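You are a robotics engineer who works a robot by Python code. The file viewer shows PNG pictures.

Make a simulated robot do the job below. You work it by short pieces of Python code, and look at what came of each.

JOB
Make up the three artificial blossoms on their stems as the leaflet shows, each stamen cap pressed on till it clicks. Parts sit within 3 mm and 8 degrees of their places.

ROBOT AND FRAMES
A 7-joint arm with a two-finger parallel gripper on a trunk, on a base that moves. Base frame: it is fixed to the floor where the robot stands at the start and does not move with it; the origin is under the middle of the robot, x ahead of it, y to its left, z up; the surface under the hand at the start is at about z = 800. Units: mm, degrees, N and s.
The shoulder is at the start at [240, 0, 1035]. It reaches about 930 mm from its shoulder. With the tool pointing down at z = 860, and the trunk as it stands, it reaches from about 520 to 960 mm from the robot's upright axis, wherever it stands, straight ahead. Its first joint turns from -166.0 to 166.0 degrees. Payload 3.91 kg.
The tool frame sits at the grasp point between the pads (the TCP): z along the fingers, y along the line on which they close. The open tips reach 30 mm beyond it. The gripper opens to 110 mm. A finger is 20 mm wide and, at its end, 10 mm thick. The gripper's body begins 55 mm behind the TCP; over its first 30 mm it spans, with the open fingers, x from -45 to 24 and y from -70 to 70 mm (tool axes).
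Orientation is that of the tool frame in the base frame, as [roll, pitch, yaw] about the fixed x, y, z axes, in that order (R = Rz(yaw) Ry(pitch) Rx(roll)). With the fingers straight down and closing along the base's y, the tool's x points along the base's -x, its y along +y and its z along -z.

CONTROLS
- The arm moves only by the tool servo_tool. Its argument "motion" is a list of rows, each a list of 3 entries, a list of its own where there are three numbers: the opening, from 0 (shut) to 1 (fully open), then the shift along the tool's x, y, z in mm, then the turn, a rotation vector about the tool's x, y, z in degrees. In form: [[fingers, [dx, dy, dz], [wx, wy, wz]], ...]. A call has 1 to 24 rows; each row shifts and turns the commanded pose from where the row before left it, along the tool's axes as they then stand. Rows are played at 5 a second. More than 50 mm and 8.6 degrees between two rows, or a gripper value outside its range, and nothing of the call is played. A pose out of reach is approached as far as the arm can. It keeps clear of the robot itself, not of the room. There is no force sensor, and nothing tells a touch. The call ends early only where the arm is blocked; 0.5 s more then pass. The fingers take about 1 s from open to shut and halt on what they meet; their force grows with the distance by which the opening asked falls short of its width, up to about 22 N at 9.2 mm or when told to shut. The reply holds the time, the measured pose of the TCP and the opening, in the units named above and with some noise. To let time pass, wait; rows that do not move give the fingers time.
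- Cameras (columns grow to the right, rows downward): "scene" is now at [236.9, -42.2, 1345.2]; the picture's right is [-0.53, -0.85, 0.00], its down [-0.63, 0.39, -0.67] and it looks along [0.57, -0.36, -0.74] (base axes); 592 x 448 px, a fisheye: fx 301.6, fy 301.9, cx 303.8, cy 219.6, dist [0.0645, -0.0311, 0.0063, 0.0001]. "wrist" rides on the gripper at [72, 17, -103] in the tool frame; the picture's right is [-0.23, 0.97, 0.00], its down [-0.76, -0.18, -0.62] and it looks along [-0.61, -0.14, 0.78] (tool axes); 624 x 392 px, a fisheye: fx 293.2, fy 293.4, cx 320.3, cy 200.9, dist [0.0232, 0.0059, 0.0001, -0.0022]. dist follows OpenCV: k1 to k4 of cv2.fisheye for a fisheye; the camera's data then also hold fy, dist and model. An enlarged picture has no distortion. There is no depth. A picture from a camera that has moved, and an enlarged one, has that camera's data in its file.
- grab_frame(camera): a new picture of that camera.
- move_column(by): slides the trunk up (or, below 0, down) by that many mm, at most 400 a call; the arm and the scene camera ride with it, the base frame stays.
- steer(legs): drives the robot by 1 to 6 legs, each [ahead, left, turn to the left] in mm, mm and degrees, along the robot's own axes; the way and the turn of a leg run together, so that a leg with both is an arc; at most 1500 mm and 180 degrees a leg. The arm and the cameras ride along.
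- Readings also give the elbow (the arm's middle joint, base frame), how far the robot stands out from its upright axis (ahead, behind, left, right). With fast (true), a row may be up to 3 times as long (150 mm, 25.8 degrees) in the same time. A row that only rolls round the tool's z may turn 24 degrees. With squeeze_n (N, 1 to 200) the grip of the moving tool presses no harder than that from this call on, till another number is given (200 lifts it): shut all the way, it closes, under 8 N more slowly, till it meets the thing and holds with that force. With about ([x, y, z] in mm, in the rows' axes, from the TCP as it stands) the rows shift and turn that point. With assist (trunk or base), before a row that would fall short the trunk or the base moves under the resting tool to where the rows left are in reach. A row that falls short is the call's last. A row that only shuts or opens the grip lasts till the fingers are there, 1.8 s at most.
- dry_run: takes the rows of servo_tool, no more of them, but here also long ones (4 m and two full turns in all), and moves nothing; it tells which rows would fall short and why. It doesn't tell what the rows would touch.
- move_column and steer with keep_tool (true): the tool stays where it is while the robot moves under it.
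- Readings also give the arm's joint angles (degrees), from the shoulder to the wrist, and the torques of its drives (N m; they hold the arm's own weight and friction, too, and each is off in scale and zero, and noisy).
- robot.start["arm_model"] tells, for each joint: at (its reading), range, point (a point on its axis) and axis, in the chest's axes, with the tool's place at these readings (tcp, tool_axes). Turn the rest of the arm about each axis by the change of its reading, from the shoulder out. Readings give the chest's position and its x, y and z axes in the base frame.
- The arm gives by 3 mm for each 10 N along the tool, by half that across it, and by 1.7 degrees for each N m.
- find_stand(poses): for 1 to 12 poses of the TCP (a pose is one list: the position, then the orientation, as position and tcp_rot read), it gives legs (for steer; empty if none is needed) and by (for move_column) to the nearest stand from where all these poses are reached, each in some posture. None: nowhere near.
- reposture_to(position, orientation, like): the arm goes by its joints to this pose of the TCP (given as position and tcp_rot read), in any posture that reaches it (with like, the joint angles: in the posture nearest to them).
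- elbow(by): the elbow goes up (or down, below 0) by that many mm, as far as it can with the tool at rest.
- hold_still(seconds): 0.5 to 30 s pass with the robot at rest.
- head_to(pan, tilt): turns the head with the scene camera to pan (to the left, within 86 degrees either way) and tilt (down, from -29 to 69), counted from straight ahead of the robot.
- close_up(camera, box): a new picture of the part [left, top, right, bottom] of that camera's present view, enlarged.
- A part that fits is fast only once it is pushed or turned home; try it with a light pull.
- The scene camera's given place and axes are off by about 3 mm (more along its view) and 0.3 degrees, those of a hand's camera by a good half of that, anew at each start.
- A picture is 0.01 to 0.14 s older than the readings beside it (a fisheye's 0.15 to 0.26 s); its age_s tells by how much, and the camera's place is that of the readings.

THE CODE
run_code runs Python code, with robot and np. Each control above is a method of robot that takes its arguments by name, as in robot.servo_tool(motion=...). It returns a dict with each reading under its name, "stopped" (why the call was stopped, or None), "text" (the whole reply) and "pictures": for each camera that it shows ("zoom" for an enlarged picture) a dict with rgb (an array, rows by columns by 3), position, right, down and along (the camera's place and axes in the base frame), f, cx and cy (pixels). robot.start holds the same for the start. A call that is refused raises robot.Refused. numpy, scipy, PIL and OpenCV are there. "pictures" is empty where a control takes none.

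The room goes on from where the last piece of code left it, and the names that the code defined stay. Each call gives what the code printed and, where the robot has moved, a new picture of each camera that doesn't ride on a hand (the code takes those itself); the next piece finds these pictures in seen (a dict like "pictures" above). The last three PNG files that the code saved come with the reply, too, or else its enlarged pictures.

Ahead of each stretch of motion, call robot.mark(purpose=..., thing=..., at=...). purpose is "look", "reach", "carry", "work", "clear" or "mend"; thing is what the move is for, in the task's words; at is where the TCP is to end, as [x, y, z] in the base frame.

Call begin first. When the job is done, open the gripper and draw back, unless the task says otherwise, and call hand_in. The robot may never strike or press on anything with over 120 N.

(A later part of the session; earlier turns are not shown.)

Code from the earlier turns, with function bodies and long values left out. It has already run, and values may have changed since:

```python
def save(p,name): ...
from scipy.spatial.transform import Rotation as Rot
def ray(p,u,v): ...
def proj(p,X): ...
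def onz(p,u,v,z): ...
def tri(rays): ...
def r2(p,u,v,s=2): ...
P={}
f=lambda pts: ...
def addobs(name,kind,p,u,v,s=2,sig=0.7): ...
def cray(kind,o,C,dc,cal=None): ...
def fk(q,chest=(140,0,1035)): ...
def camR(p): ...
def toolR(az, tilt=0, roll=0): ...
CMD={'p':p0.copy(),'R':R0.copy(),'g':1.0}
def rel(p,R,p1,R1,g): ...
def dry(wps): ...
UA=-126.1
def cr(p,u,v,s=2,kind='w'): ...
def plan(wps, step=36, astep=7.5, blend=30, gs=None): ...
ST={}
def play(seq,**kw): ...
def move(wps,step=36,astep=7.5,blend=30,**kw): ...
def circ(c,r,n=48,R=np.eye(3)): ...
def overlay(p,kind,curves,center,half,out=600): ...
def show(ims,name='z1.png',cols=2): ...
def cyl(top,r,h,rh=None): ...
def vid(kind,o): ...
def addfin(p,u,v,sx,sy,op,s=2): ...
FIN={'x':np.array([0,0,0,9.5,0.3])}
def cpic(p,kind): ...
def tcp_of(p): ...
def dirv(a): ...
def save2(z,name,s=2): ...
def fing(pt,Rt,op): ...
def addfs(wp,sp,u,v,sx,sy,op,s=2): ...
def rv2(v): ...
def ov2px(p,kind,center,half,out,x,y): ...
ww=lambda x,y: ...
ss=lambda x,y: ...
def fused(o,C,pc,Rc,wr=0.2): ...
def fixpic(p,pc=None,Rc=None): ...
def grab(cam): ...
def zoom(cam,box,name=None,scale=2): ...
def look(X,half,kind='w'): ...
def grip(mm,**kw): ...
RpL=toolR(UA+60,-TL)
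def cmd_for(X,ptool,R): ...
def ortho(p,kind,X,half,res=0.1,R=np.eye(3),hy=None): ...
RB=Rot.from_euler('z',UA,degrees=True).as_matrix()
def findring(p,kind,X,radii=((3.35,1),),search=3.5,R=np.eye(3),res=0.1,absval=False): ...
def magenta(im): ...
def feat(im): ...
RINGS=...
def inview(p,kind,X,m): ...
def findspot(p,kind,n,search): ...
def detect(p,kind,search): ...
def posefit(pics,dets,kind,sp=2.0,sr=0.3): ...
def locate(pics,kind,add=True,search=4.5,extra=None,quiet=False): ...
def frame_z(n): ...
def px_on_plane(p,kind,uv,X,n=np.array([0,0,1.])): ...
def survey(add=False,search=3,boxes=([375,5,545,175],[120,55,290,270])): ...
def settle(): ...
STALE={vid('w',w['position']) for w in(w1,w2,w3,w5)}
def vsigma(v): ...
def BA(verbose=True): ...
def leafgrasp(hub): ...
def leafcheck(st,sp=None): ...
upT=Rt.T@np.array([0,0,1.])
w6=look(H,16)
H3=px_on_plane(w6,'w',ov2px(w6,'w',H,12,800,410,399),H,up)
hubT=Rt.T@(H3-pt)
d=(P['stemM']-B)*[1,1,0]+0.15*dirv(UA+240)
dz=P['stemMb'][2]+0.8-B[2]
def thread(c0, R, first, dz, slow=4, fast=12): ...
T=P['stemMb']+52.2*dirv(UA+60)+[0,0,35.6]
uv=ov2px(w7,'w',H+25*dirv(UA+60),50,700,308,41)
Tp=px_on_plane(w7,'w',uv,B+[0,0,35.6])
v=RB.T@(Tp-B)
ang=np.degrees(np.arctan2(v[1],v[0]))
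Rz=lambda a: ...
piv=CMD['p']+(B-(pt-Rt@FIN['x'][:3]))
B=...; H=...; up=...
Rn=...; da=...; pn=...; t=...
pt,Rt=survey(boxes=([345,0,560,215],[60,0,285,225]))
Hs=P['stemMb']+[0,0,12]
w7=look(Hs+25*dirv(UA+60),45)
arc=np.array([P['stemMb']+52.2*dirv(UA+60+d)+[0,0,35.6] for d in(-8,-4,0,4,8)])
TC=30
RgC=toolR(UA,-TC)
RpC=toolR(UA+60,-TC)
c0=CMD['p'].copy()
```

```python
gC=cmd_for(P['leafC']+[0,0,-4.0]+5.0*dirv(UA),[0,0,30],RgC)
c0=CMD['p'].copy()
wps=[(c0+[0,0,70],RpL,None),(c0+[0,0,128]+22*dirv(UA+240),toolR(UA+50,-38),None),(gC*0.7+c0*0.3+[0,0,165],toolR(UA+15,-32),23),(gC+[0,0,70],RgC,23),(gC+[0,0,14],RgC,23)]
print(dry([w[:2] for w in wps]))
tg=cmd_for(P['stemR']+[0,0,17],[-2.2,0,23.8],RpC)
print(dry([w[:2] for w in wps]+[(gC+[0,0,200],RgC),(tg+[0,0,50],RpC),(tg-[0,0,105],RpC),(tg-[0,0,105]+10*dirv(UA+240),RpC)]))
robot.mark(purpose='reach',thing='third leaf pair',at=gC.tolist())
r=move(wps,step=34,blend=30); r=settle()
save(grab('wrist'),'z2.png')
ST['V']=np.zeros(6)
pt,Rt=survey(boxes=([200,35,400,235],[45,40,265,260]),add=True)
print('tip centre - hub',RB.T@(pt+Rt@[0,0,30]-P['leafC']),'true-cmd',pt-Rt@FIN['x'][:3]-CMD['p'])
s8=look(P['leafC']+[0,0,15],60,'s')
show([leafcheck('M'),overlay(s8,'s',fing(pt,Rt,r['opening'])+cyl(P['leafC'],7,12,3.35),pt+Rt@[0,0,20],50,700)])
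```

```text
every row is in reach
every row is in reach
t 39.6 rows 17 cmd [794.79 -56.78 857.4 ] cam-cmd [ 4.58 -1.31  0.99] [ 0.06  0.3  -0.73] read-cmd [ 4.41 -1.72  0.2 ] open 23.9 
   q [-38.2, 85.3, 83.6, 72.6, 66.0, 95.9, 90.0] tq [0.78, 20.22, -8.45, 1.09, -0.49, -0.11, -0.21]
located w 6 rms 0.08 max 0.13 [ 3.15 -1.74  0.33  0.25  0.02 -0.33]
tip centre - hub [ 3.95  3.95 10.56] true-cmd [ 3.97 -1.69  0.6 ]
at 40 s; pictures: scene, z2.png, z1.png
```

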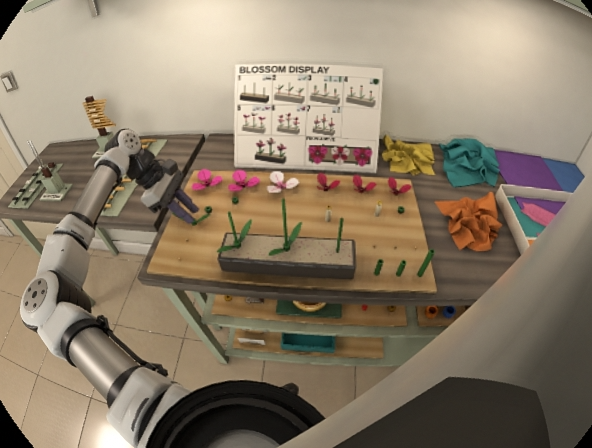

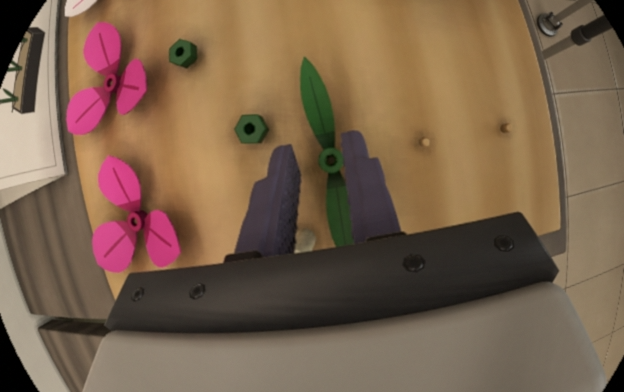

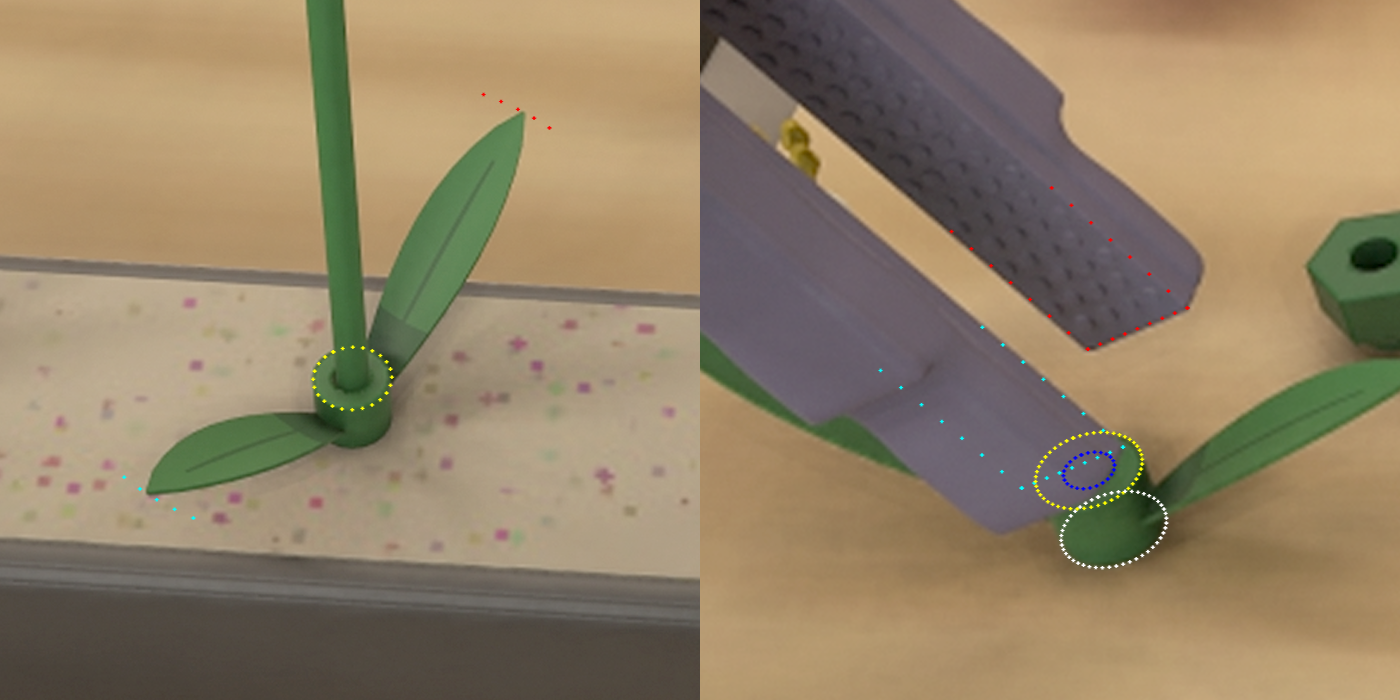

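```python
STALE.add(vid('w',grab('wrist')['position']))
rd=np.degrees((Rot.from_euler('xyz',r['tcp_rot'],degrees=True)*Rot.from_matrix(CMD['R']).inv()).as_rotvec()); tr=np.degrees(Rot.from_matrix(Rt@CMD['R'].T).as_rotvec()); print(rd,tr)
CMD['p']=CMD['p']+[4.2,-1.6,0.5]; CMD['R']=rv2((rd+tr+np.array([0.06,0.3,-0.73]))/3).as_matrix()@CMD['R']; ST['V']=np.zeros(6)
gC=cmd_for(P['leafC']+[0,0,-3.6]+5.0*dirv(UA),[0,0,30],RgC)
r=move([(gC+[0,0,9],RgC,None),(gC,RgC,None)],step=8,blend=3); r=settle()
pt,Rt=survey(boxes=([200,35,400,235],[45,40,265,260]),add=True)
e=RB.T@(pt+Rt@[0,0,30]-P['leafC']); print('tip centre - hub',e,'true-cmd',pt-Rt@FIN['x'][:3]-CMD['p'])
assert abs(e[1])<0.8 and -5.5<e[2]<-2
hubT=Rt.T@(P['leafC']-pt); upT=Rt.T@np.array([0,0,1.]); RINGS.pop('leafC')
r=grip(0,squeeze_n=14)
tgt=cmd_for(P['stemR']+[0,0,12+5],hubT,RpC)
robot.mark(purpose='carry',thing='leaf pair to the right stem',at=(tgt-[0,0,104]).tolist())
c0=CMD['p'].copy()
m1=c0+(tgt-c0)*0.35; m1[2]=1052; m2=c0+(tgt-c0)*0.93; m2[2]=1052
wps=[(c0+[0,0,60],RgC,None),(m1,toolR(UA+25,-TC),None),(m2,RpC,None),(tgt+[0,0,20],RpC,None),(tgt,RpC,None)]
t=dry([w[:2] for w in wps]); print(t); assert t.startswith('every')
r=move(wps,step=36,blend=35); r=settle()
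save(grab('wrist'),'z2.png')
pt,Rt=survey(boxes=([345,0,545,200],[130,0,290,160],[100,130,290,290],[350,120,460,230]),add=True); up=Rt@upT; H=pt+Rt@hubT; B=H-12*up; S=P['stemR']; print('bottom - tip',B-S,'true-cmd',pt-Rt@FIN['x'][:3]-CMD['p'],up*57.3)
w6=look(H,16)
show([overlay(w6,'w',[circ(H,3.35,24),circ(B,3.35,24),circ(S-[0,0,2],3,24),circ(H,7),circ(S,1.5,12)],H,12,800),overlay(look(S,30,'s'),'s',[circ(S,1.5,12),circ(B,7)]+fing(pt,Rt,13.4),S,25,800)])
```

```text
[ 0.04  0.4  -0.5 ] [ 0.28  0.11 -0.57]
t 41.2 rows 4 cmd [794.79 -56.78 843.8 ] cam-cmd [-0.51 -1.01 -0.9 ] [-0.21 -0.02 -0.2 ] read-cmd [-0.49 -1.62  0.1 ] open 23.9 
   q [-39.4, 84.0, 84.4, 74.6, 67.1, 94.0, 89.5] tq [0.62, 19.54, -8.55, 0.9, -0.49, -0.04, -0.15]
located w 6 rms 0.05 max 0.07 [-0.87 -1.68 -0.56  0.11 -0.15 -0.03]
tip centre - hub [ 6.77  0.53 -4.26] true-cmd [-0.67 -1.77 -0.62]
t 42.9 rows 1 cmd [794.79 -56.78 843.8 ] cam-cmd [-0.49 -1.08 -0.49] [-0.2  -0.04 -0.2 ] read-cmd [-0.49 -1.62  0.4 ] open 13.0 
   q [-39.4, 84.0, 84.4, 74.6, 67.1, 94.0, 89.5] tq [0.35, 19.72, -8.65, 1.33, -0.5, -0.01, -0.18]
every row is in reach
t 46.8 rows 17 cmd [ 505.79 -281.7   997.75] cam-cmd [-1.8  0.5 -2. ] [-0.21 -0.1  -0.45] read-cmd [-1.99 -0.9  -1.95] open 13.0 
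   q [-35.1, 108.5, 69.4, 138.4, 83.3, 66.5, -44.5] tq [0.21, 10.4, -7.36, -3.54, 0.31, -0.31, -0.08]
located w 9 rms 0.22 max 0.48 [-0.9   0.89 -1.49 -0.32 -0.12 -0.17]
bottom - tip [-0.77 -0.09  3.16] true-cmd [-0.81  0.18 -1.9 ] [-0.1   0.55 57.3 ]
at 47 s; pictures: scene, z2.png, z1.png
```

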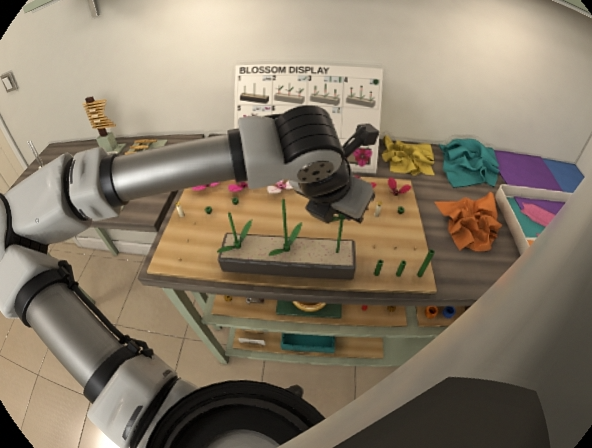

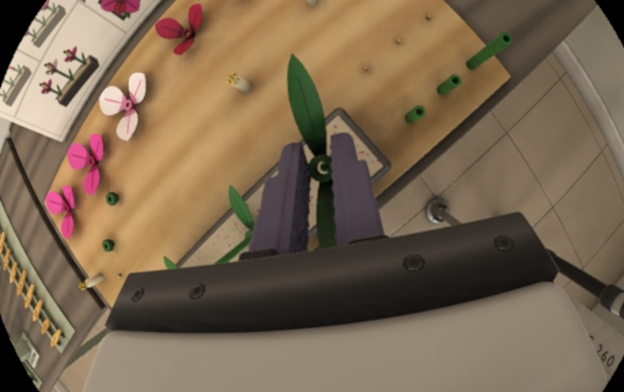

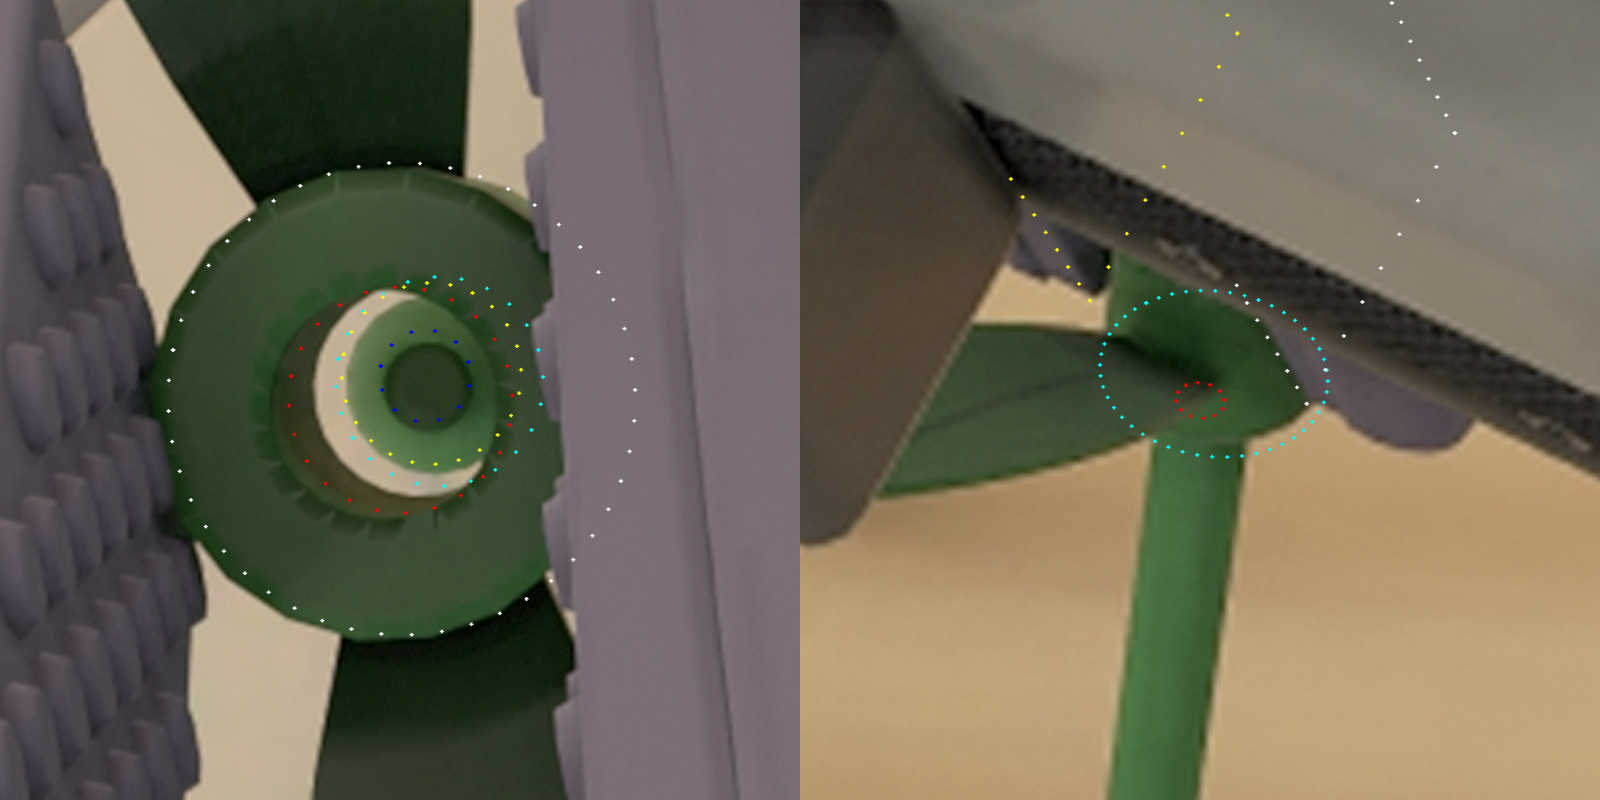

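```python
H3=px_on_plane(w6,'w',ov2px(w6,'w',H,12,800,386,405),H,up); hubT=Rt.T@(H3-pt); B=H3-12*up
print(B-S, px_on_plane(w6,'w',ov2px(w6,'w',H,12,800,429,387),S)-S)
c0=CMD['p'].copy(); dz=P['stemRb'][2]+0.6-B[2]
print(dry([(c0+[0,0,dz],RpC)]))
r=play(thread(c0,RpC,3,dz)); r=settle()
save(grab('wrist'),'z2.png')
pt,Rt=survey(boxes=([345,0,560,215],[60,0,285,225],[150,150,290,290]),add=True); up=Rt@upT; H=pt+Rt@hubT; B=H-12*up; print('bottom - soil',B-P['stemRb'],'true-cmd',pt-Rt@FIN['x'][:3]-CMD['p'],up*57.3)
w7=look(H+25*dirv(UA+60),45)
arc=np.array([B+52.2*dirv(UA+60+d)+[0,0,35.6] for d in(-8,-4,0,4,8)])
show([overlay(w7,'w',[circ(H,7),arc],H+25*dirv(UA+60),50,700),leafcheck('R')])
```

```text
[-0.39  0.14  3.16] [-0.21  0.34  0.  ]
every row is in reach
t 50.5 rows 15 cmd [ 505.79 -281.7   895.9 ] cam-cmd [-3.08  0.75 -0.5 ] [-0.1  -0.19  0.15] read-cmd [-2.09 -0.1  -0.9 ] open 13.0 
   q [-32.4, 103.9, 87.0, 143.3, 103.2, 60.4, -52.6] tq [2.21, 10.72, -7.24, -1.33, 0.47, -0.87, -0.21]
located w 12 rms 0.06 max 0.11 [-0.4  -0.8  -0.6  -0.12 -0.08  0.17]
bottom - soil [-0.35 -0.84  1.73] true-cmd [-0.84 -0.98 -0.74] [-0.1  0.3 57.3]
at 51 s; pictures: scene, z2.png, z1.png
```

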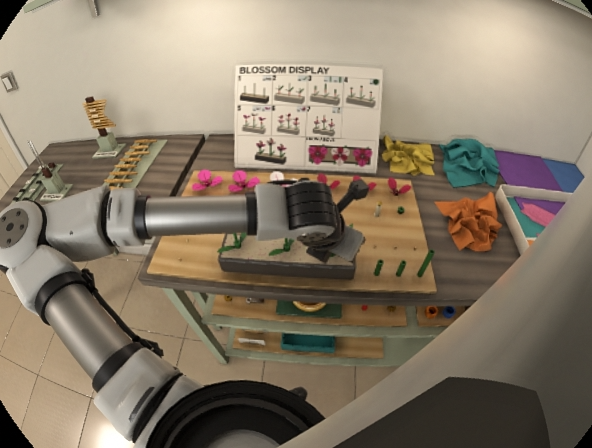

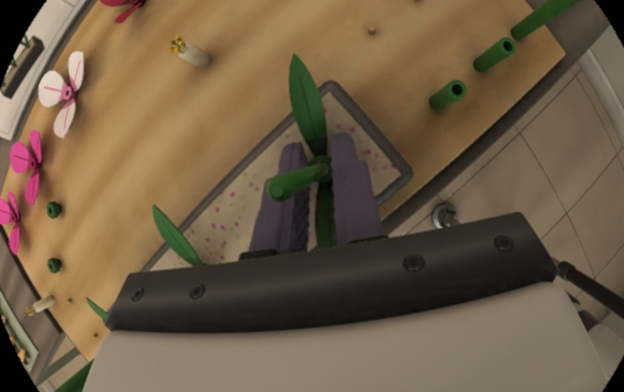

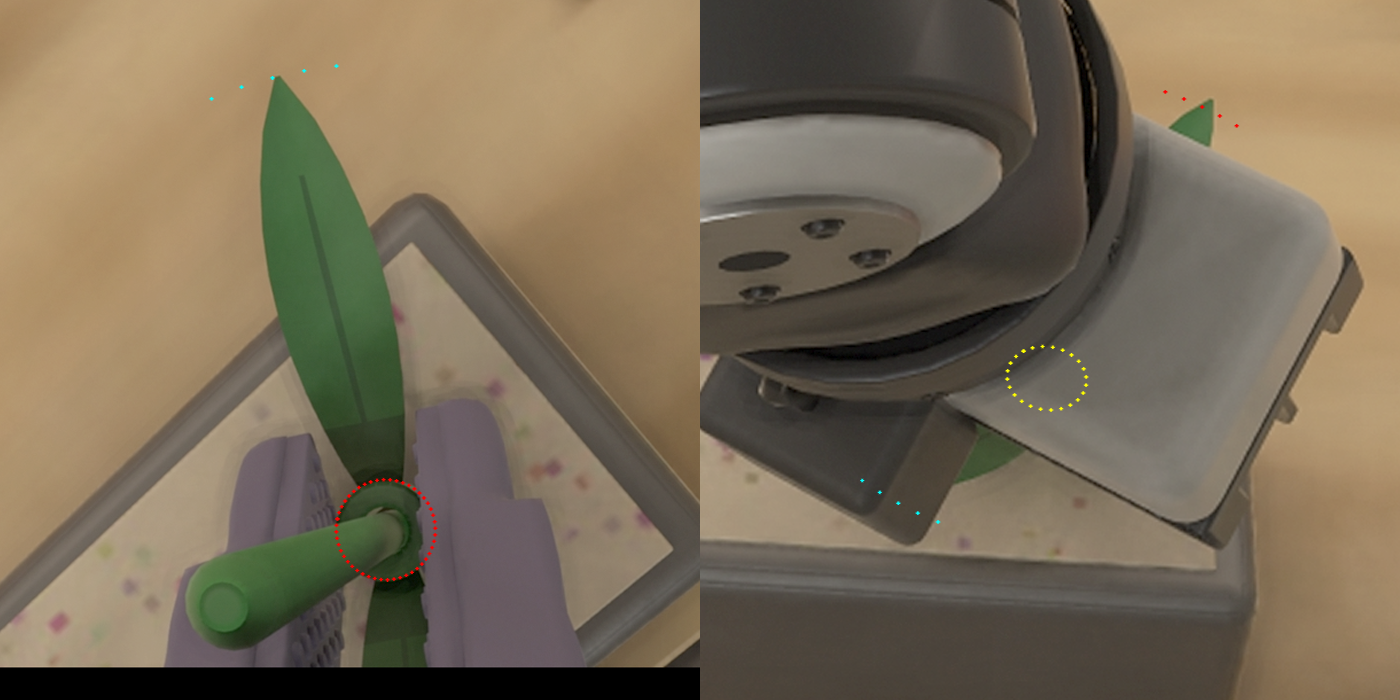

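```python
addobs('stemR','w',w7,*ov2px(w7,'w',H+25*dirv(UA+60),50,700,223.5,607),s=1)
r=move([(CMD['p']+[0.3,0.9,-1.4],RpC,None)],step=5)
robot.mark(purpose='clear',thing='leaf pair on the right stem',at=(CMD['p']+[0,0,105]).tolist())
grip(25)
CMD['p']=CMD['p']+[-0.7,-0.7,-0.6]   # re-anchor the tracked pose by the mean offset seen since the joint limit
AZ=UA+60; RV=toolR(AZ)
gS=cmd_for(P['slv1']-[0,0,20],[0,0,30],RV)
c0=CMD['p'].copy()
wps=[(c0+[0,0,50],RpC,None),(c0+[0,0,112]+10*dirv(UA+60),toolR(AZ,-14),None),(gS+[0,0,135],toolR(AZ,-2),None),(gS+[0,0,80],RV,None),(gS+[0,0,30],RV,None)]
t=dry([w[:2] for w in wps]+[(gS,RV)]); print(t); assert t.startswith('every')
robot.mark(purpose='reach',thing='short sleeve',at=gS.tolist())
r=move(wps,step=32,blend=25); r=settle()
save(grab('wrist'),'z2.png')
ST['V']=np.zeros(6)
pt,Rt=survey(boxes=([220,20,420,220],[60,40,280,260],[330,0,550,220]),add=True)
print('tip centre - top',RB.T@(pt+Rt@[0,0,30]-P['slv1']),'true-cmd',pt-Rt@FIN['x'][:3]-CMD['p'])
s8=look(P['slv1'],50,'s'); w8=look(P['slv1']-[0,0,15],40)
show([leafcheck('R'),overlay(s8,'s',fing(pt,Rt,r['opening'])+cyl(P['slv1'],6,44.5,3.35),P['slv1']-[0,0,10],40,700),overlay(w8,'w',cyl(P['slv1'],6,44.5,3.35),P['slv1']-[0,0,15],25,700)],cols=3)
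```

```text
t 51.5 rows 1 cmd [ 506.09 -280.8   894.5 ] cam-cmd [-0.94 -0.04 -1.03] [-0.18 -0.14  0.  ] read-cmd [-1.89 -0.8  -1.6 ] open 13.0 
   q [-32.6, 103.6, 87.4, 143.4, 103.6, 60.1, -52.4] tq [0.13, 10.51, -7.08, -1.0, 0.49, -0.43, -0.13]
t 52.3 rows 1 cmd [ 506.09 -280.8   894.5 ] cam-cmd [-1.02  0.28 -0.82] [-0.17 -0.15  0.02] read-cmd [-1.89 -0.5  -1.4 ] open 25.1 
   q [-32.7, 103.6, 87.4, 143.4, 103.6, 60.2, -52.4] tq [0.45, 11.21, -7.11, -1.62, 0.42, -0.35, -0.18]
every row is in reach
t 54.9 rows 11 cmd [ 444.66 -351.96  894.53] cam-cmd [0.11 0.9  0.59] [0.02 0.17 0.01] read-cmd [ 0.84  1.16 -0.43] open 25.1 
   q [-2.4, 103.6, 87.4, 121.7, 76.9, 84.9, -53.0] tq [-0.24, 13.57, -8.47, -1.26, 0.07, -0.11, -0.21]
located w 12 rms 0.07 max 0.16 [ 1.54  0.21 -0.55 -0.07  0.1   0.09]
tip centre - top [-0.94  0.91  9.27] true-cmd [ 1.36  0.27 -0.73]
at 55 s; pictures: scene, z2.png
```

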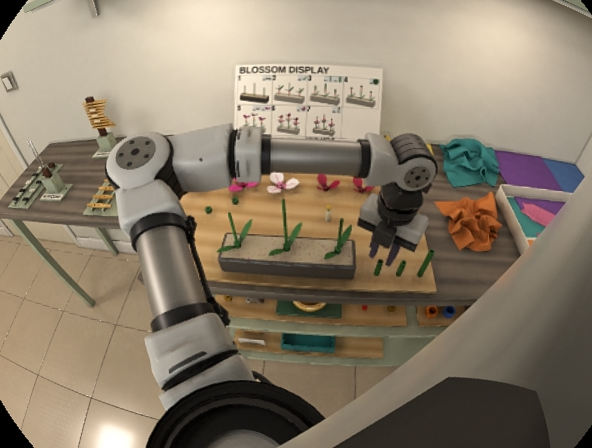

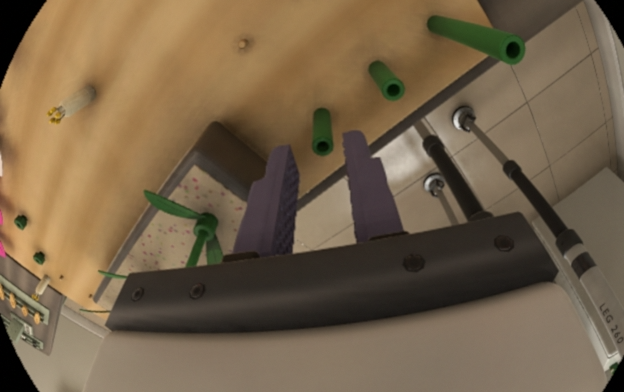

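View /workdir/runs/start0/z1.png

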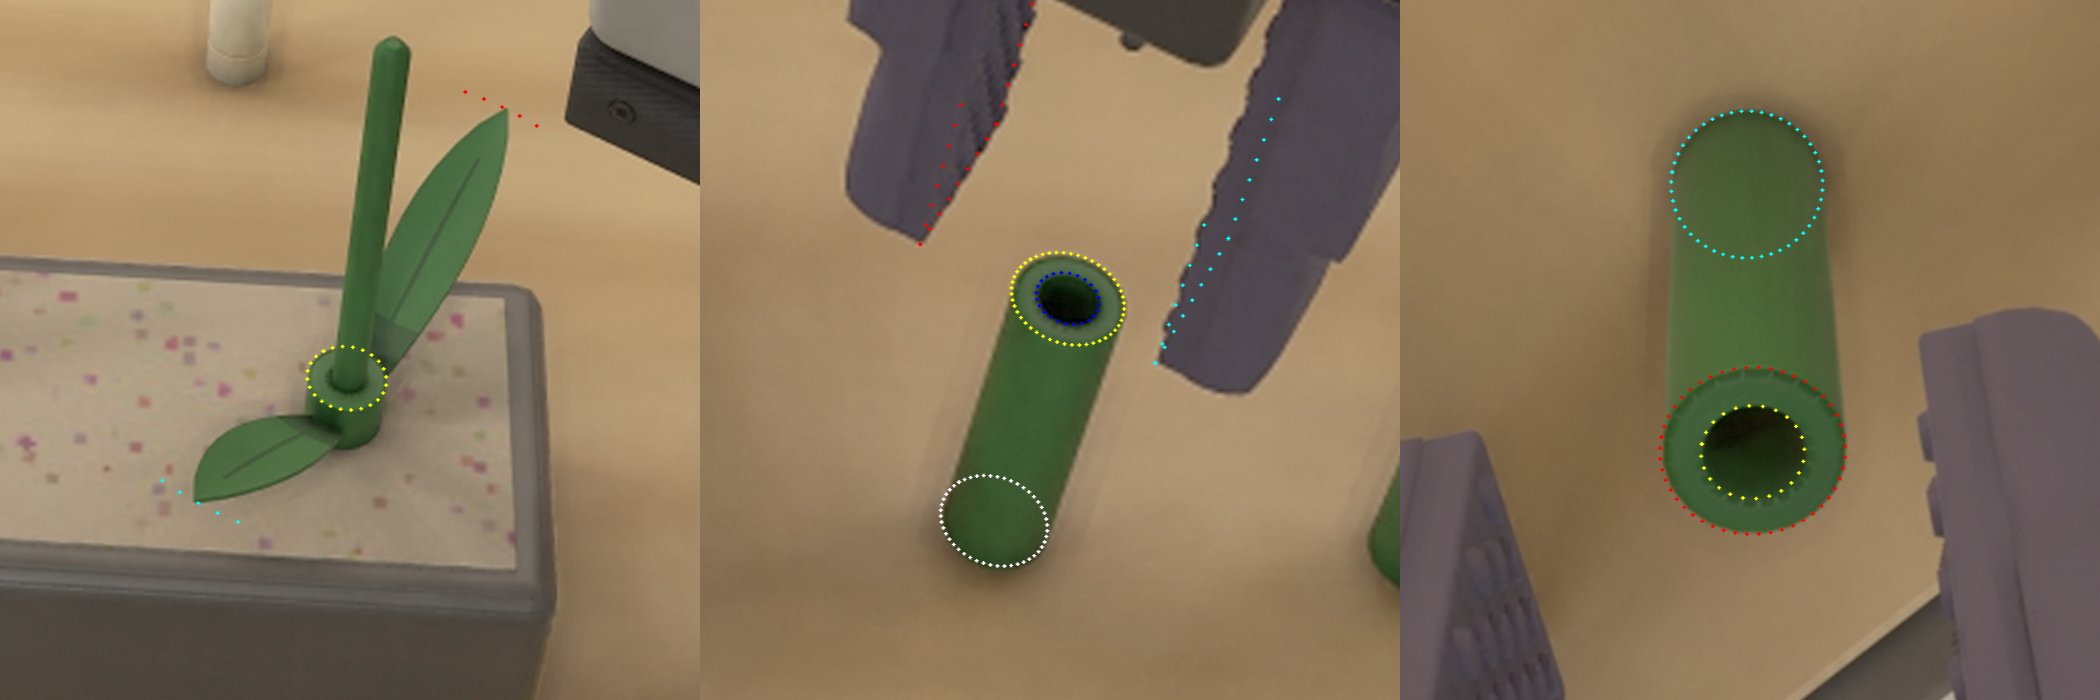

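```python
SV={'w':(0.9,0.15),'s':(0.2,0.02)}
BA(['slv','stem'])
TILES=([40,0,260,220],[50,110,290,310],[210,0,430,220],[370,0,590,220])
def here(add=True,boxes=TILES):
    pt,Rt=survey(boxes=boxes,add=add); ST['pt'],ST['Rt']=pt,Rt; ST['off']=pt-Rt@FIN['x'][:3]-CMD['p']
    print('  true-cmd',ST['off'],np.degrees(Rot.from_matrix(Rt@CMD['R'].T).as_rotvec()))
    return pt,Rt
pt,Rt=tcp_of(w8)
def pick_sleeve(n,L,pt,Rt):
    d=P[n]-[0,0,20]-(pt+Rt@[0,0,30]); c0=CMD['p'].copy()
    r=move([(c0+d*[1,1,0.3],RV,None),(c0+d,RV,None)],step=14,blend=3); r=settle()
    pt,Rt=here(); e=Rt.T@(P[n]-pt); print('top in tool',e)
    assert abs(e[1])<0.9 and abs(e[0])<3
    HELD.update(top=e*[1,0,1],up=Rt.T@np.array([0,0,1.]),L=L,r=6); RINGS.pop(n)
    return grip(0,squeeze_n=12)
HELD={}
def held(pt,Rt):
    up=Rt@HELD['up']; H=pt+Rt@HELD['top']; return H,H-HELD['L']*up,up
def over(st,R,gap=5): return cmd_for(P['stem'+st]+[0,0,HELD['L']+gap],HELD['top'],R)
def aligncheck(st,half=16):
    pt,Rt=here(); H,B,up=held(pt,Rt); S=P['stem'+st]; print('bottom - tip',B-S,'tilt',up[:2]*57.3)
    Rf=frame_z(up); cv=[circ(H,HELD['r'],R=Rf),circ(B,HELD['r'],R=Rf),circ(H,3.35,24,Rf),circ(S,1.5,12),circ(S-[0,0,2.5],3,24)]
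    c=(H+S)/2 if HELD['L']<30 else B+(H-B)*0.3
    w=look(c,half*1.3); s=look(B,half*1.6,'s'); ST.update(wv=w,sv=s,c=c,half=half,B=B,H=H,up=up)
    show([overlay(w,'w',cv,c,half,800),overlay(s,'s',cv,B,half,800)])
    return H,B,up
pick_sleeve('slv1',44.5,pt,Rt)
tgt=over('R',RV); c0=CMD['p'].copy()
robot.mark(purpose='carry',thing='short sleeve to the right stem',at=(tgt-[0,0,92]).tolist())
m1=c0+(tgt-c0)*0.25; m1[2]=tgt[2]+14
r=move([(c0+[0,0,60],RV,None),(m1,RV,None),(tgt+[0,0,14],RV,None),(tgt,RV,None)],step=32,blend=25); r=settle()
save(grab('wrist'),'z2.png')
H,B,up=aligncheck('R',22)
```

```text
cal {'s': array([ 0.98, -3.99, -0.9 ,  0.1 , -0.43, -0.18]), 'w': array([-0.26, -0.88,  1.13,  0.04,  0.01,  0.08])} chi 122.4 383
fin [-0.29  0.19 -0.01  9.56  0.93] [0.05 0.07 0.06 0.02 0.08 0.26 0.09 0.14 0.14 0.12 0.07 0.2  0.11 0.35 0.34 0.08 0.06 0.29 0.09 0.48 0.3 ]
[494.3, -298.5, 1122.7] [-0.73  0.45 -1.08 -0.14 -0.06 -0.18]
[493.9, -298.6, 1021.1] [-0.49 -0.68 -0.22 -0.01 -0.06  0.14]
[458.4, -424.7, 997.4] [ 1.17  0.48 -0.1  -0.04  0.01  0.07]
slv1 [ 444.18 -351.51  854.99] [0.11 0.02 0.09 0.03 0.04 0.08 0.04 0.03 0.05 0.08]
slv2 [ 415.99 -390.26  855.01] [0.03 0.05 0.09 0.08 0.06 0.04]
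slv3 [ 387.78 -429.07  895.04] [0.06 0.04 0.13 0.1  0.02]
stemL [ 627.89 -124.11  959.21] [0.5  0.27 0.02]
stemLb [ 627.9  -124.11  860.05] [0.23 0.03 0.18]
stemM [ 567.9  -206.48  999.54] [0.37 0.24 0.12]
stemMb [ 567.89 -206.48  860.05] [0.18 0.23 0.17]
stemR [ 508.21 -288.97  959.21] [0.22 0.25 0.  ]
stemRb [ 508.19 -288.98  860.05] [0.37 0.43 0.1 ]
t 56.6 rows 4 cmd [ 443.33 -352.25  865.24] cam-cmd [-0.53 -1.55 -1.13] [-0.02  0.13 -0.11] read-cmd [ 0.27 -0.95 -2.74] open 25.1 
   q [-1.5, 101.8, 91.2, 122.5, 80.6, 82.5, -54.2] tq [0.02, 13.24, -8.26, -0.58, 0.09, -0.05, -0.08]
located w 10 rms 0.13 max 0.37 [-0.22 -0.18 -1.24 -0.11  0.01  0.12]
  true-cmd [-0.41 -0.73 -1.57] [-0.13  0.05  0.07]
top in tool [-0.56 -1.96  8.68]
Traceback (most recent call last):
  File "code40", line 28, in <module>
    pick_sleeve('slv1',44.5,pt,Rt)
    ~~~~~~~~~~~^^^^^^^^^^^^^^^^^^^
  File "code40", line 14, in pick_sleeve
    assert abs(e[1])<0.9 and abs(e[0])<3
           ^^^^^^^^^^^^^^^^^^^^^^^^^^^^^
AssertionError
at 57 s; pictures: scene, 253_zoom.png, 254_zoom.png, 255_zoom.png
```

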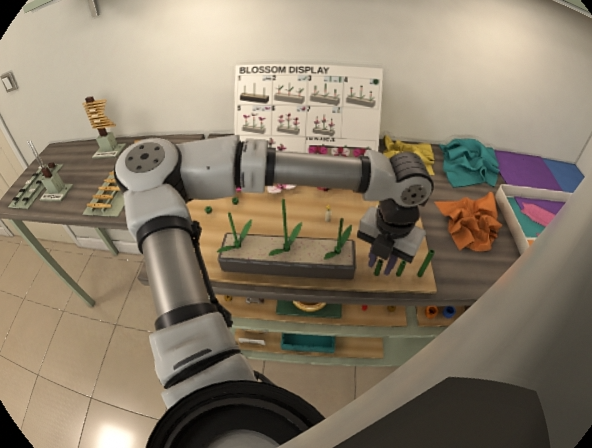

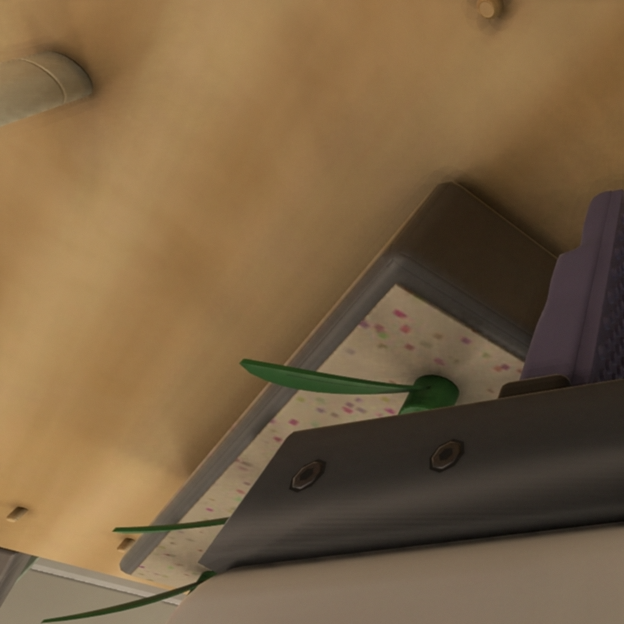

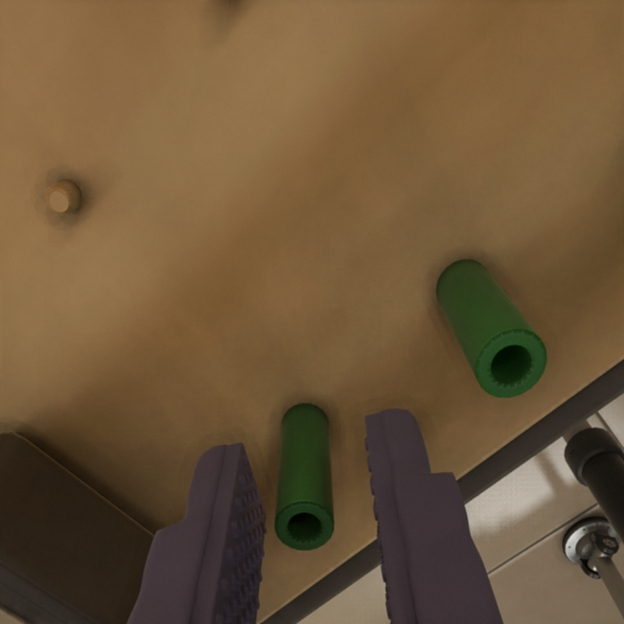

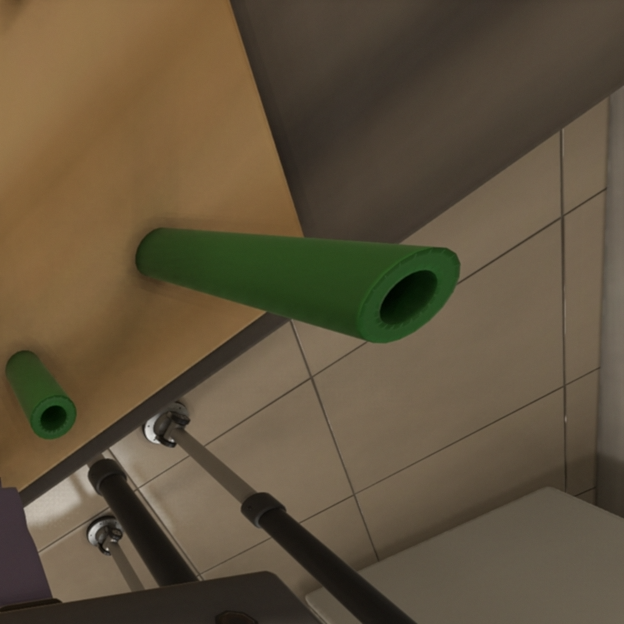

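```python
def close_on(X,L,rad,n=None,force=12,tol=0.8):
    pt,Rt=ST['pt'],ST['Rt']; e=Rt.T@(X-pt); print('top in tool',e)
    seq=[]; c=CMD['p'].copy()
    if abs(e[1])>tol: c=c+Rt@[0,e[1]*0.85,0]; seq.append((c,CMD['R'].copy(),CMD['g']-3.5/110))
    seq.append((c,CMD['R'].copy(),0.0))
    HELD.update(top=e*[1,0,1],up=Rt.T@np.array([0,0,1.]),L=L,r=rad)
    if n: RINGS.pop(n,None)
    return play(seq,squeeze_n=force)
close_on(P['slv1'],44.5,6,'slv1')
tgt=over('R',RV); c0=CMD['p'].copy()
robot.mark(purpose='carry',thing='short sleeve to the right stem',at=(tgt-[0,0,92]).tolist())
m1=c0+(tgt-c0)*0.25; m1[2]=tgt[2]+14
r=move([(c0+[0,0,60],RV,None),(m1,RV,None),(tgt+[0,0,14],RV,None),(tgt,RV,None)],step=32,blend=25); r=settle()
save(grab('wrist'),'z2.png')
H,B,up=aligncheck('R',22)
```

```text
top in tool [-0.56 -1.96  8.68]
t 58.6 rows 2 cmd [ 444.85 -351.57  865.24] cam-cmd [-0.51 -0.76  0.37] [-0.1  0.1 -0.1] read-cmd [ 0.05 -1.53 -0.84] open 11.0 
   q [-1.7, 101.8, 91.1, 122.4, 80.5, 82.6, -53.8] tq [0.58, 13.48, -8.28, -1.06, 0.03, -0.03, -0.15]
t 61.0 rows 10 cmd [ 508.72 -289.67 1017.38] cam-cmd [-2.05 -1.03  0.1 ] [-0.15  0.18 -0.17] read-cmd [-0.82 -1.43 -1.58] open 11.0 
   q [-15.8, 108.1, 71.2, 117.1, 65.1, 97.3, -39.8] tq [0.8, 13.0, -7.73, -2.53, 0.07, -0.03, -0.2]
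located w 53 rms 0.16 max 0.62 [-0.19 -0.76 -0.99 -0.04  0.14  0.05]
  true-cmd [-0.92 -1.07 -0.97] [-0.09  0.19  0.  ]
bottom - tip [-1.05 -1.04  4.03] tilt [ 0.14 -0.05]
at 62 s; pictures: scene, z2.png, z1.png
```

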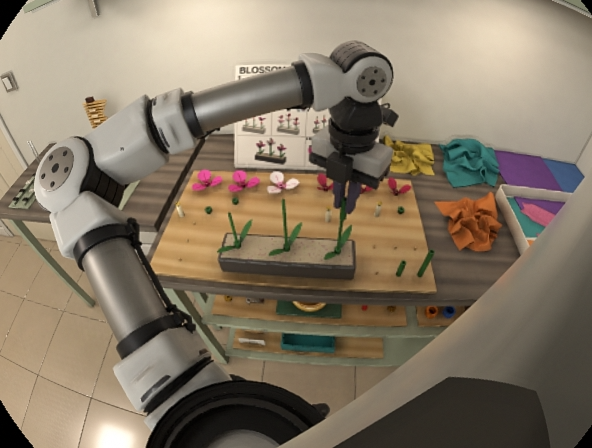

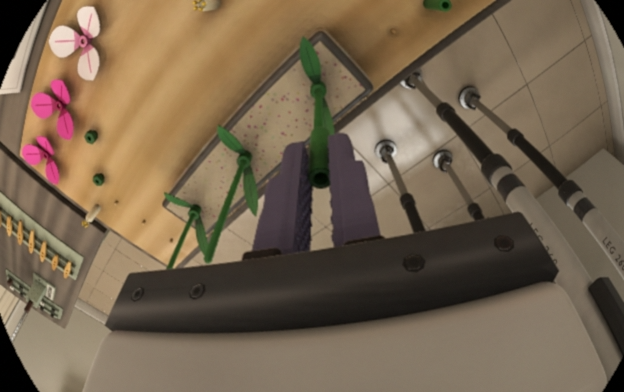

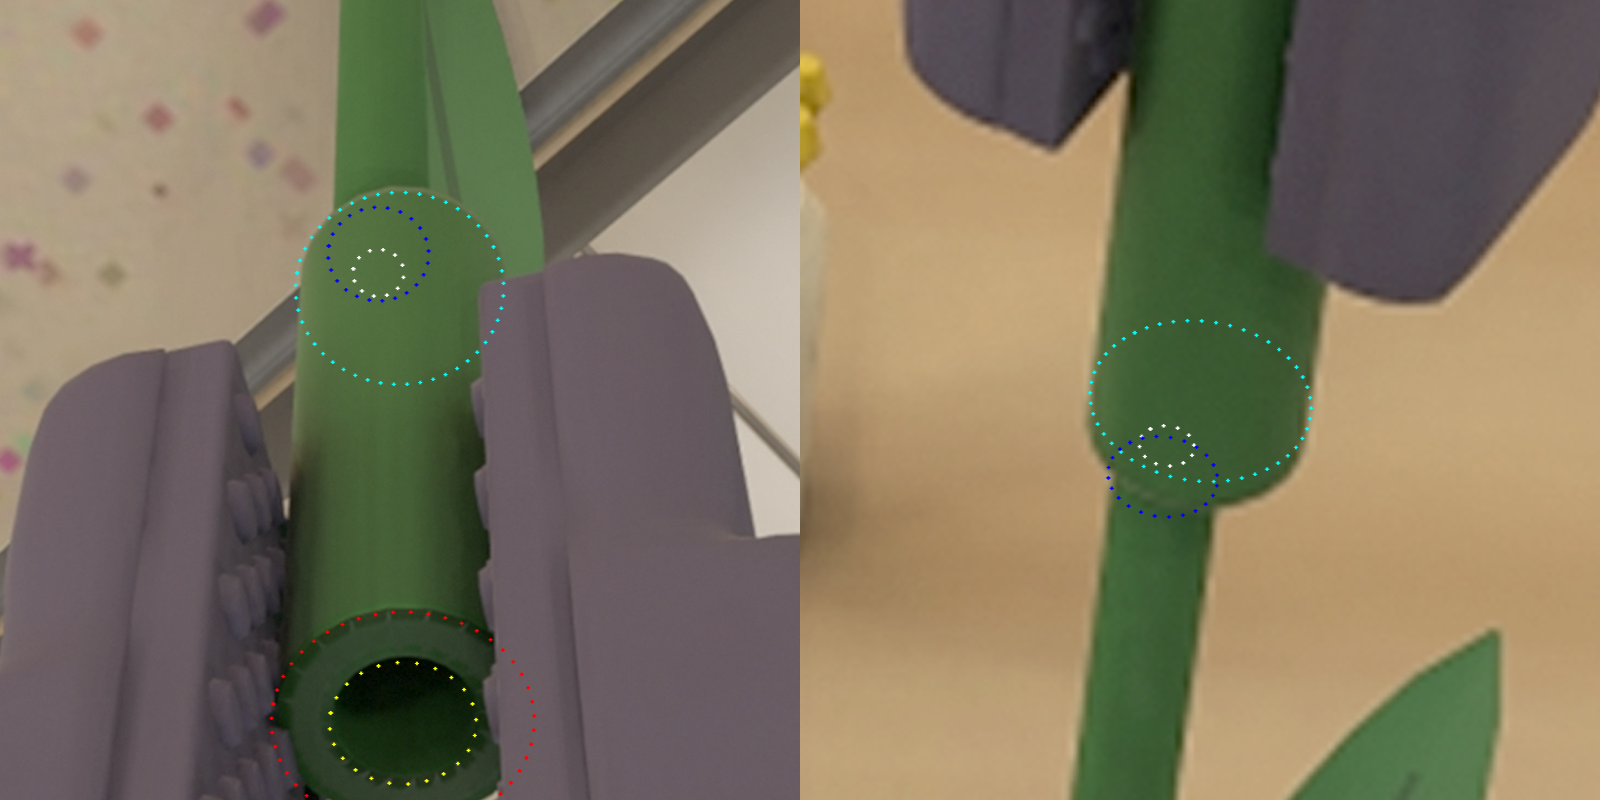

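```python
sv=look(P['stemRb']+[0,0,50],110,'s'); locate([sv],'s',search=1.5,add=True)
ST['sv']=look(B,35,'s'); Rf=frame_z(up); S=P['stemR']
im0=overlay(ST['sv'],'s',[circ(B,6),circ(S,1.5,12),circ(S-[0,0,2.5],3,24)]+fing(ST['pt'],ST['Rt'],11),B,22,700)
d=(S-B)*[1,1,0]+0.3*dirv(AZ); c0=CMD['p']+d; dz=P['stemRb'][2]+12+1.6-B[2]
r=play(thread(c0,RV,4,dz)); r=settle()
pt,Rt=here(); H,B,up=held(pt,Rt); print('bottom - seat',B-P['stemRb']-[0,0,12])
s=look(B+[0,0,15],50,'s'); w=look(B+[0,0,15],40)
cv=[circ(H,6),circ(B,6),circ(P['stemRb']+[0,0,12],7),circ(S,1.5,12)]
show([im0,overlay(s,'s',cv,B+[0,0,10],35,700),overlay(w,'w',cv,B+[0,0,20],30,700),leafcheck('R')])
```

```text
located s 15 rms 0.13 max 0.36 [-0.77 -0.71 -0.8   0.04 -0.14  0.01]
t 64.6 rows 14 cmd [ 509.9  -288.9   927.79] cam-cmd [-0.97 -1.43 -0.56] [ 0.01  0.03 -0.15] read-cmd [-1.4  -1.1  -0.39] open 10.9 
   q [-16.1, 102.2, 80.8, 122.8, 74.8, 90.9, -41.6] tq [-2.27, 12.87, -6.17, -1.48, 0.49, 1.2, -0.1]
located w 31 rms 0.12 max 0.44 [-0.65 -0.24 -0.06 -0.04  0.05  0.02]
  true-cmd [-0.88 -0.65 -0.28] [-0.04  0.06 -0.04]
bottom - seat [0.29 0.19 2.29]
at 65 s; pictures: scene, z1.png
```

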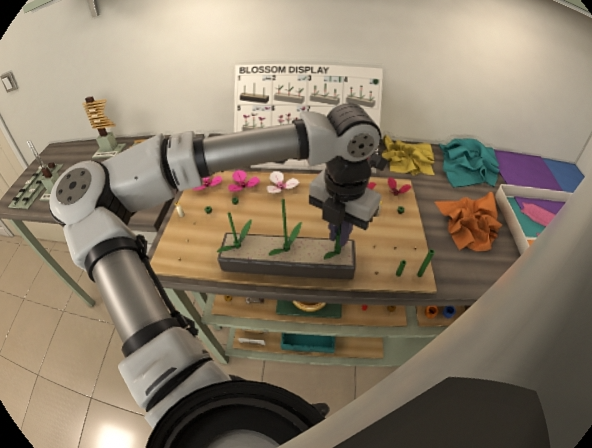

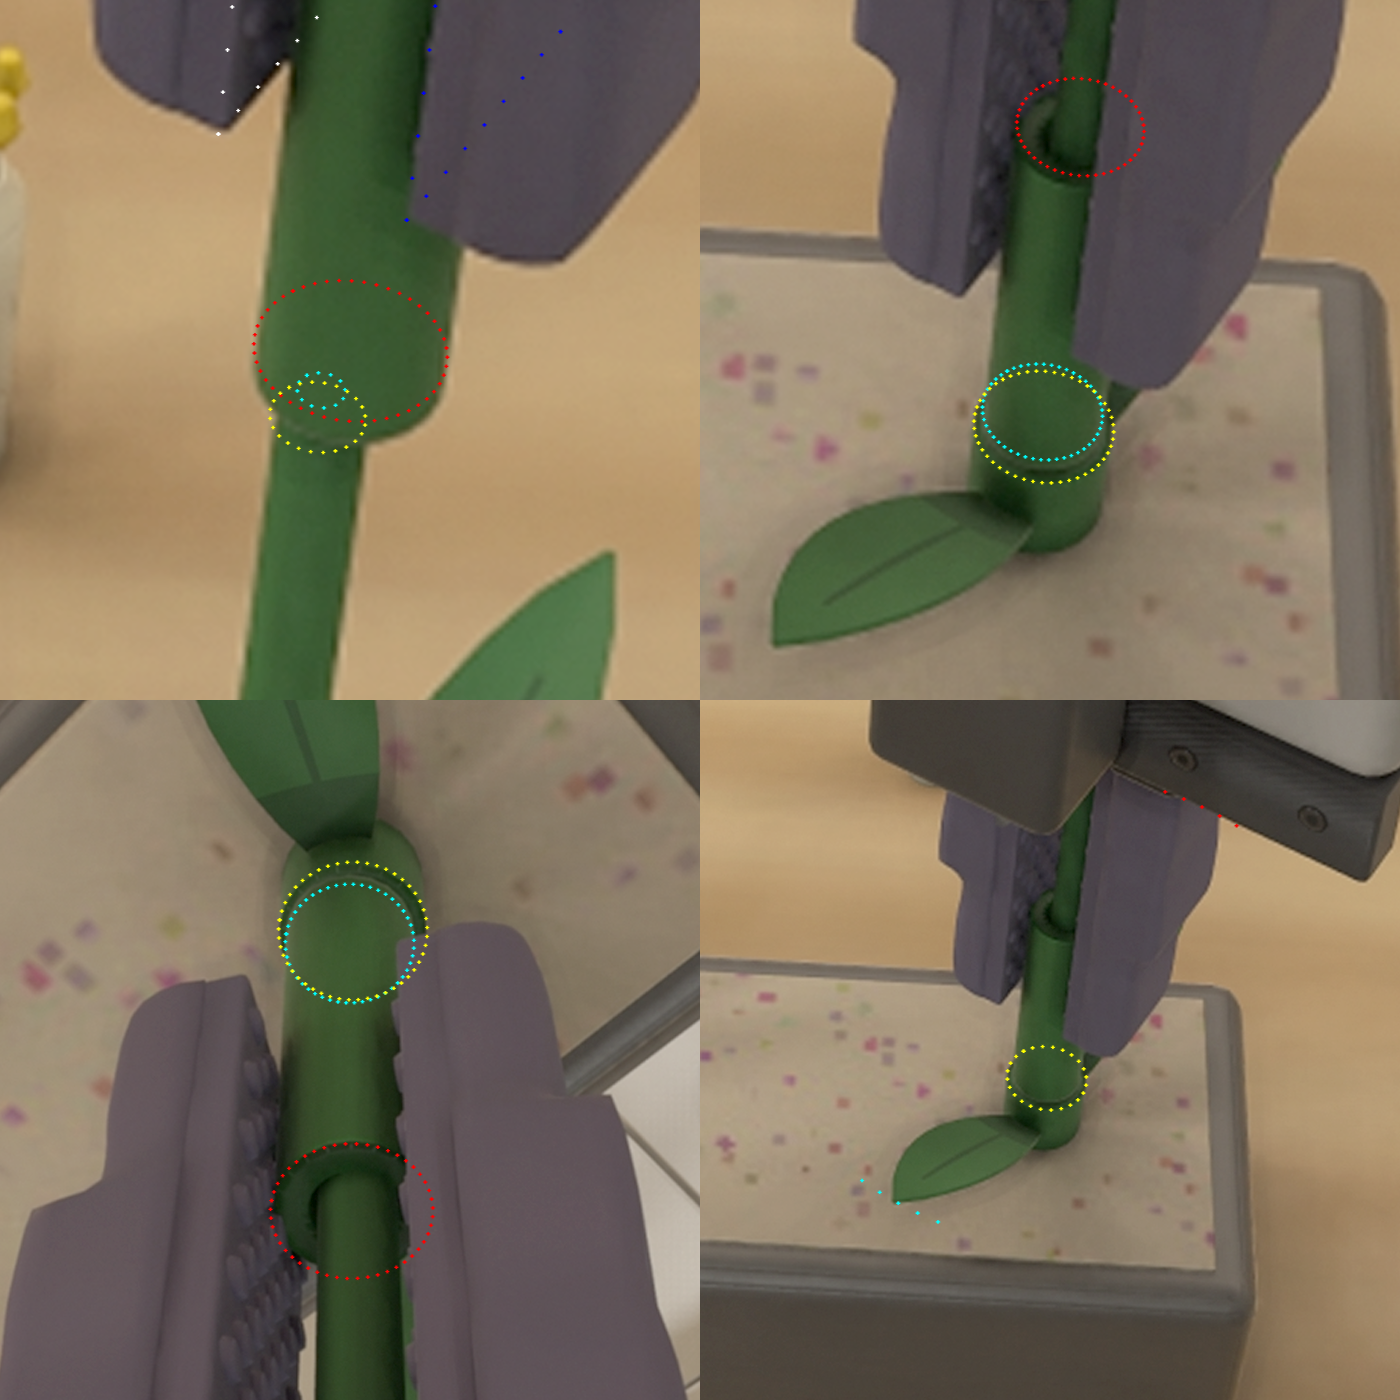

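```python
def letgo(thing,up,op=25):
    robot.mark(purpose='clear',thing=thing,at=(CMD['p']+[0,0,up]).tolist()); grip(op)
def go(wps,**kw):
    t=dry([w[:2] for w in wps])
    assert t.startswith('every'),t
    move(wps,**kw); return settle()
letgo('short sleeve on the right stem',75)
CMD['p']=CMD['p']+[-0.4,-0.5,-0.6]; ST['V']=np.zeros(6)
gS=cmd_for(P['slv3']-[0,0,22],[0,0,30],RV); c0=CMD['p'].copy()
robot.mark(purpose='reach',thing='long sleeve',at=gS.tolist())
hi=lambda p,z: np.array([p[0],p[1],z])
r=go([(hi(c0,1012),RV,None),(hi(gS,1000),RV,None),(gS+[0,0,30],RV,None),(gS,RV,None)],step=30,blend=22)
pt,Rt=here()
e=Rt.T@(P['slv3']-pt); assert abs(e[1])<3 and abs(e[0])<3,e
w=look(P['slv3']-[0,0,40],55); im0=overlay(w,'w',cyl(P['slv3'],6,85.7,3.35),P['slv3']-[0,0,35],40,700)
close_on(P['slv3'],85.7,6,'slv3')
tgt=over('M',RV); c0=CMD['p'].copy()
robot.mark(purpose='carry',thing='long sleeve to the middle stem',at=(tgt-[0,0,132]).tolist())
m1=c0+(tgt-c0)*0.35; m1[2]=tgt[2]+8
r=go([(c0+[0,0,70],RV,None),(m1,RV,None),(tgt+[0,0,14],RV,None),(tgt,RV,None)],step=34,blend=35)
show([im0,leafcheck('R')],'z2.png')
H,B,up=aligncheck('M',30)
```

```text
t 65.9 rows 1 cmd [ 509.9  -288.9   927.79] cam-cmd [-0.54  0.9  -0.73] [-0.04 -0.01 -0.19] read-cmd [-1.1   0.5  -1.49] open 24.5 
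   q [-16.3, 102.0, 80.9, 122.9, 74.9, 90.8, -41.5] tq [0.88, 13.61, -8.2, -1.76, 0.0, -0.04, -0.15]
t 69.1 rows 14 cmd [ 388.07 -429.25  903.03] cam-cmd [ 0.13 -0.48 -0.79] [-0.    0.09 -0.21] read-cmd [-0.47 -0.25 -1.23] open 24.5 
   q [13.9, 102.9, 87.9, 112.4, 77.2, 87.0, -59.9] tq [0.54, 14.5, -8.79, -1.87, 0.07, -0.07, -0.14]
located w 11 rms 0.18 max 0.47 [-0.03 -0.22 -0.38  0.07  0.02  0.07]
  true-cmd [-0.06 -0.28 -0.37] [ 0.04  0.06 -0.01]
top in tool [-0.22 -0.17  7.64]
t 71.0 rows 1 cmd [ 388.07 -429.25  903.03] cam-cmd [-0.46 -0.18 -0.88] [-0.05 -0.   -0.17] read-cmd [-0.37 -0.45 -0.83] open 11.0 
   q [13.8, 102.9, 87.8, 112.4, 77.2, 87.0, -59.9] tq [0.32, 14.63, -8.78, -1.31, 0.0, -0.01, -0.17]
t 74.4 rows 15 cmd [ 568.28 -206.86 1097.87] cam-cmd [ 0.45  2.35 -1.11] [ 0.01  0.13 -0.22] read-cmd [-1.48  3.46 -0.77] open 10.9 
   q [-28.1, 108.8, 60.4, 110.1, 60.5, 109.0, -25.9] tq [0.66, 13.53, -7.42, -2.71, 0.05, -0.01, -0.18]
located w 41 rms 0.15 max 0.41 [ 0.31  2.05  0.1  -0.06  0.05  0.06]
  true-cmd [ 0.25  2.33 -0.17] [-0.05  0.08 -0.02]
bottom - tip [0.21 2.19 4.83] tilt [0.02 0.09]
at 75 s; pictures: scene, z2.png, z1.png
```

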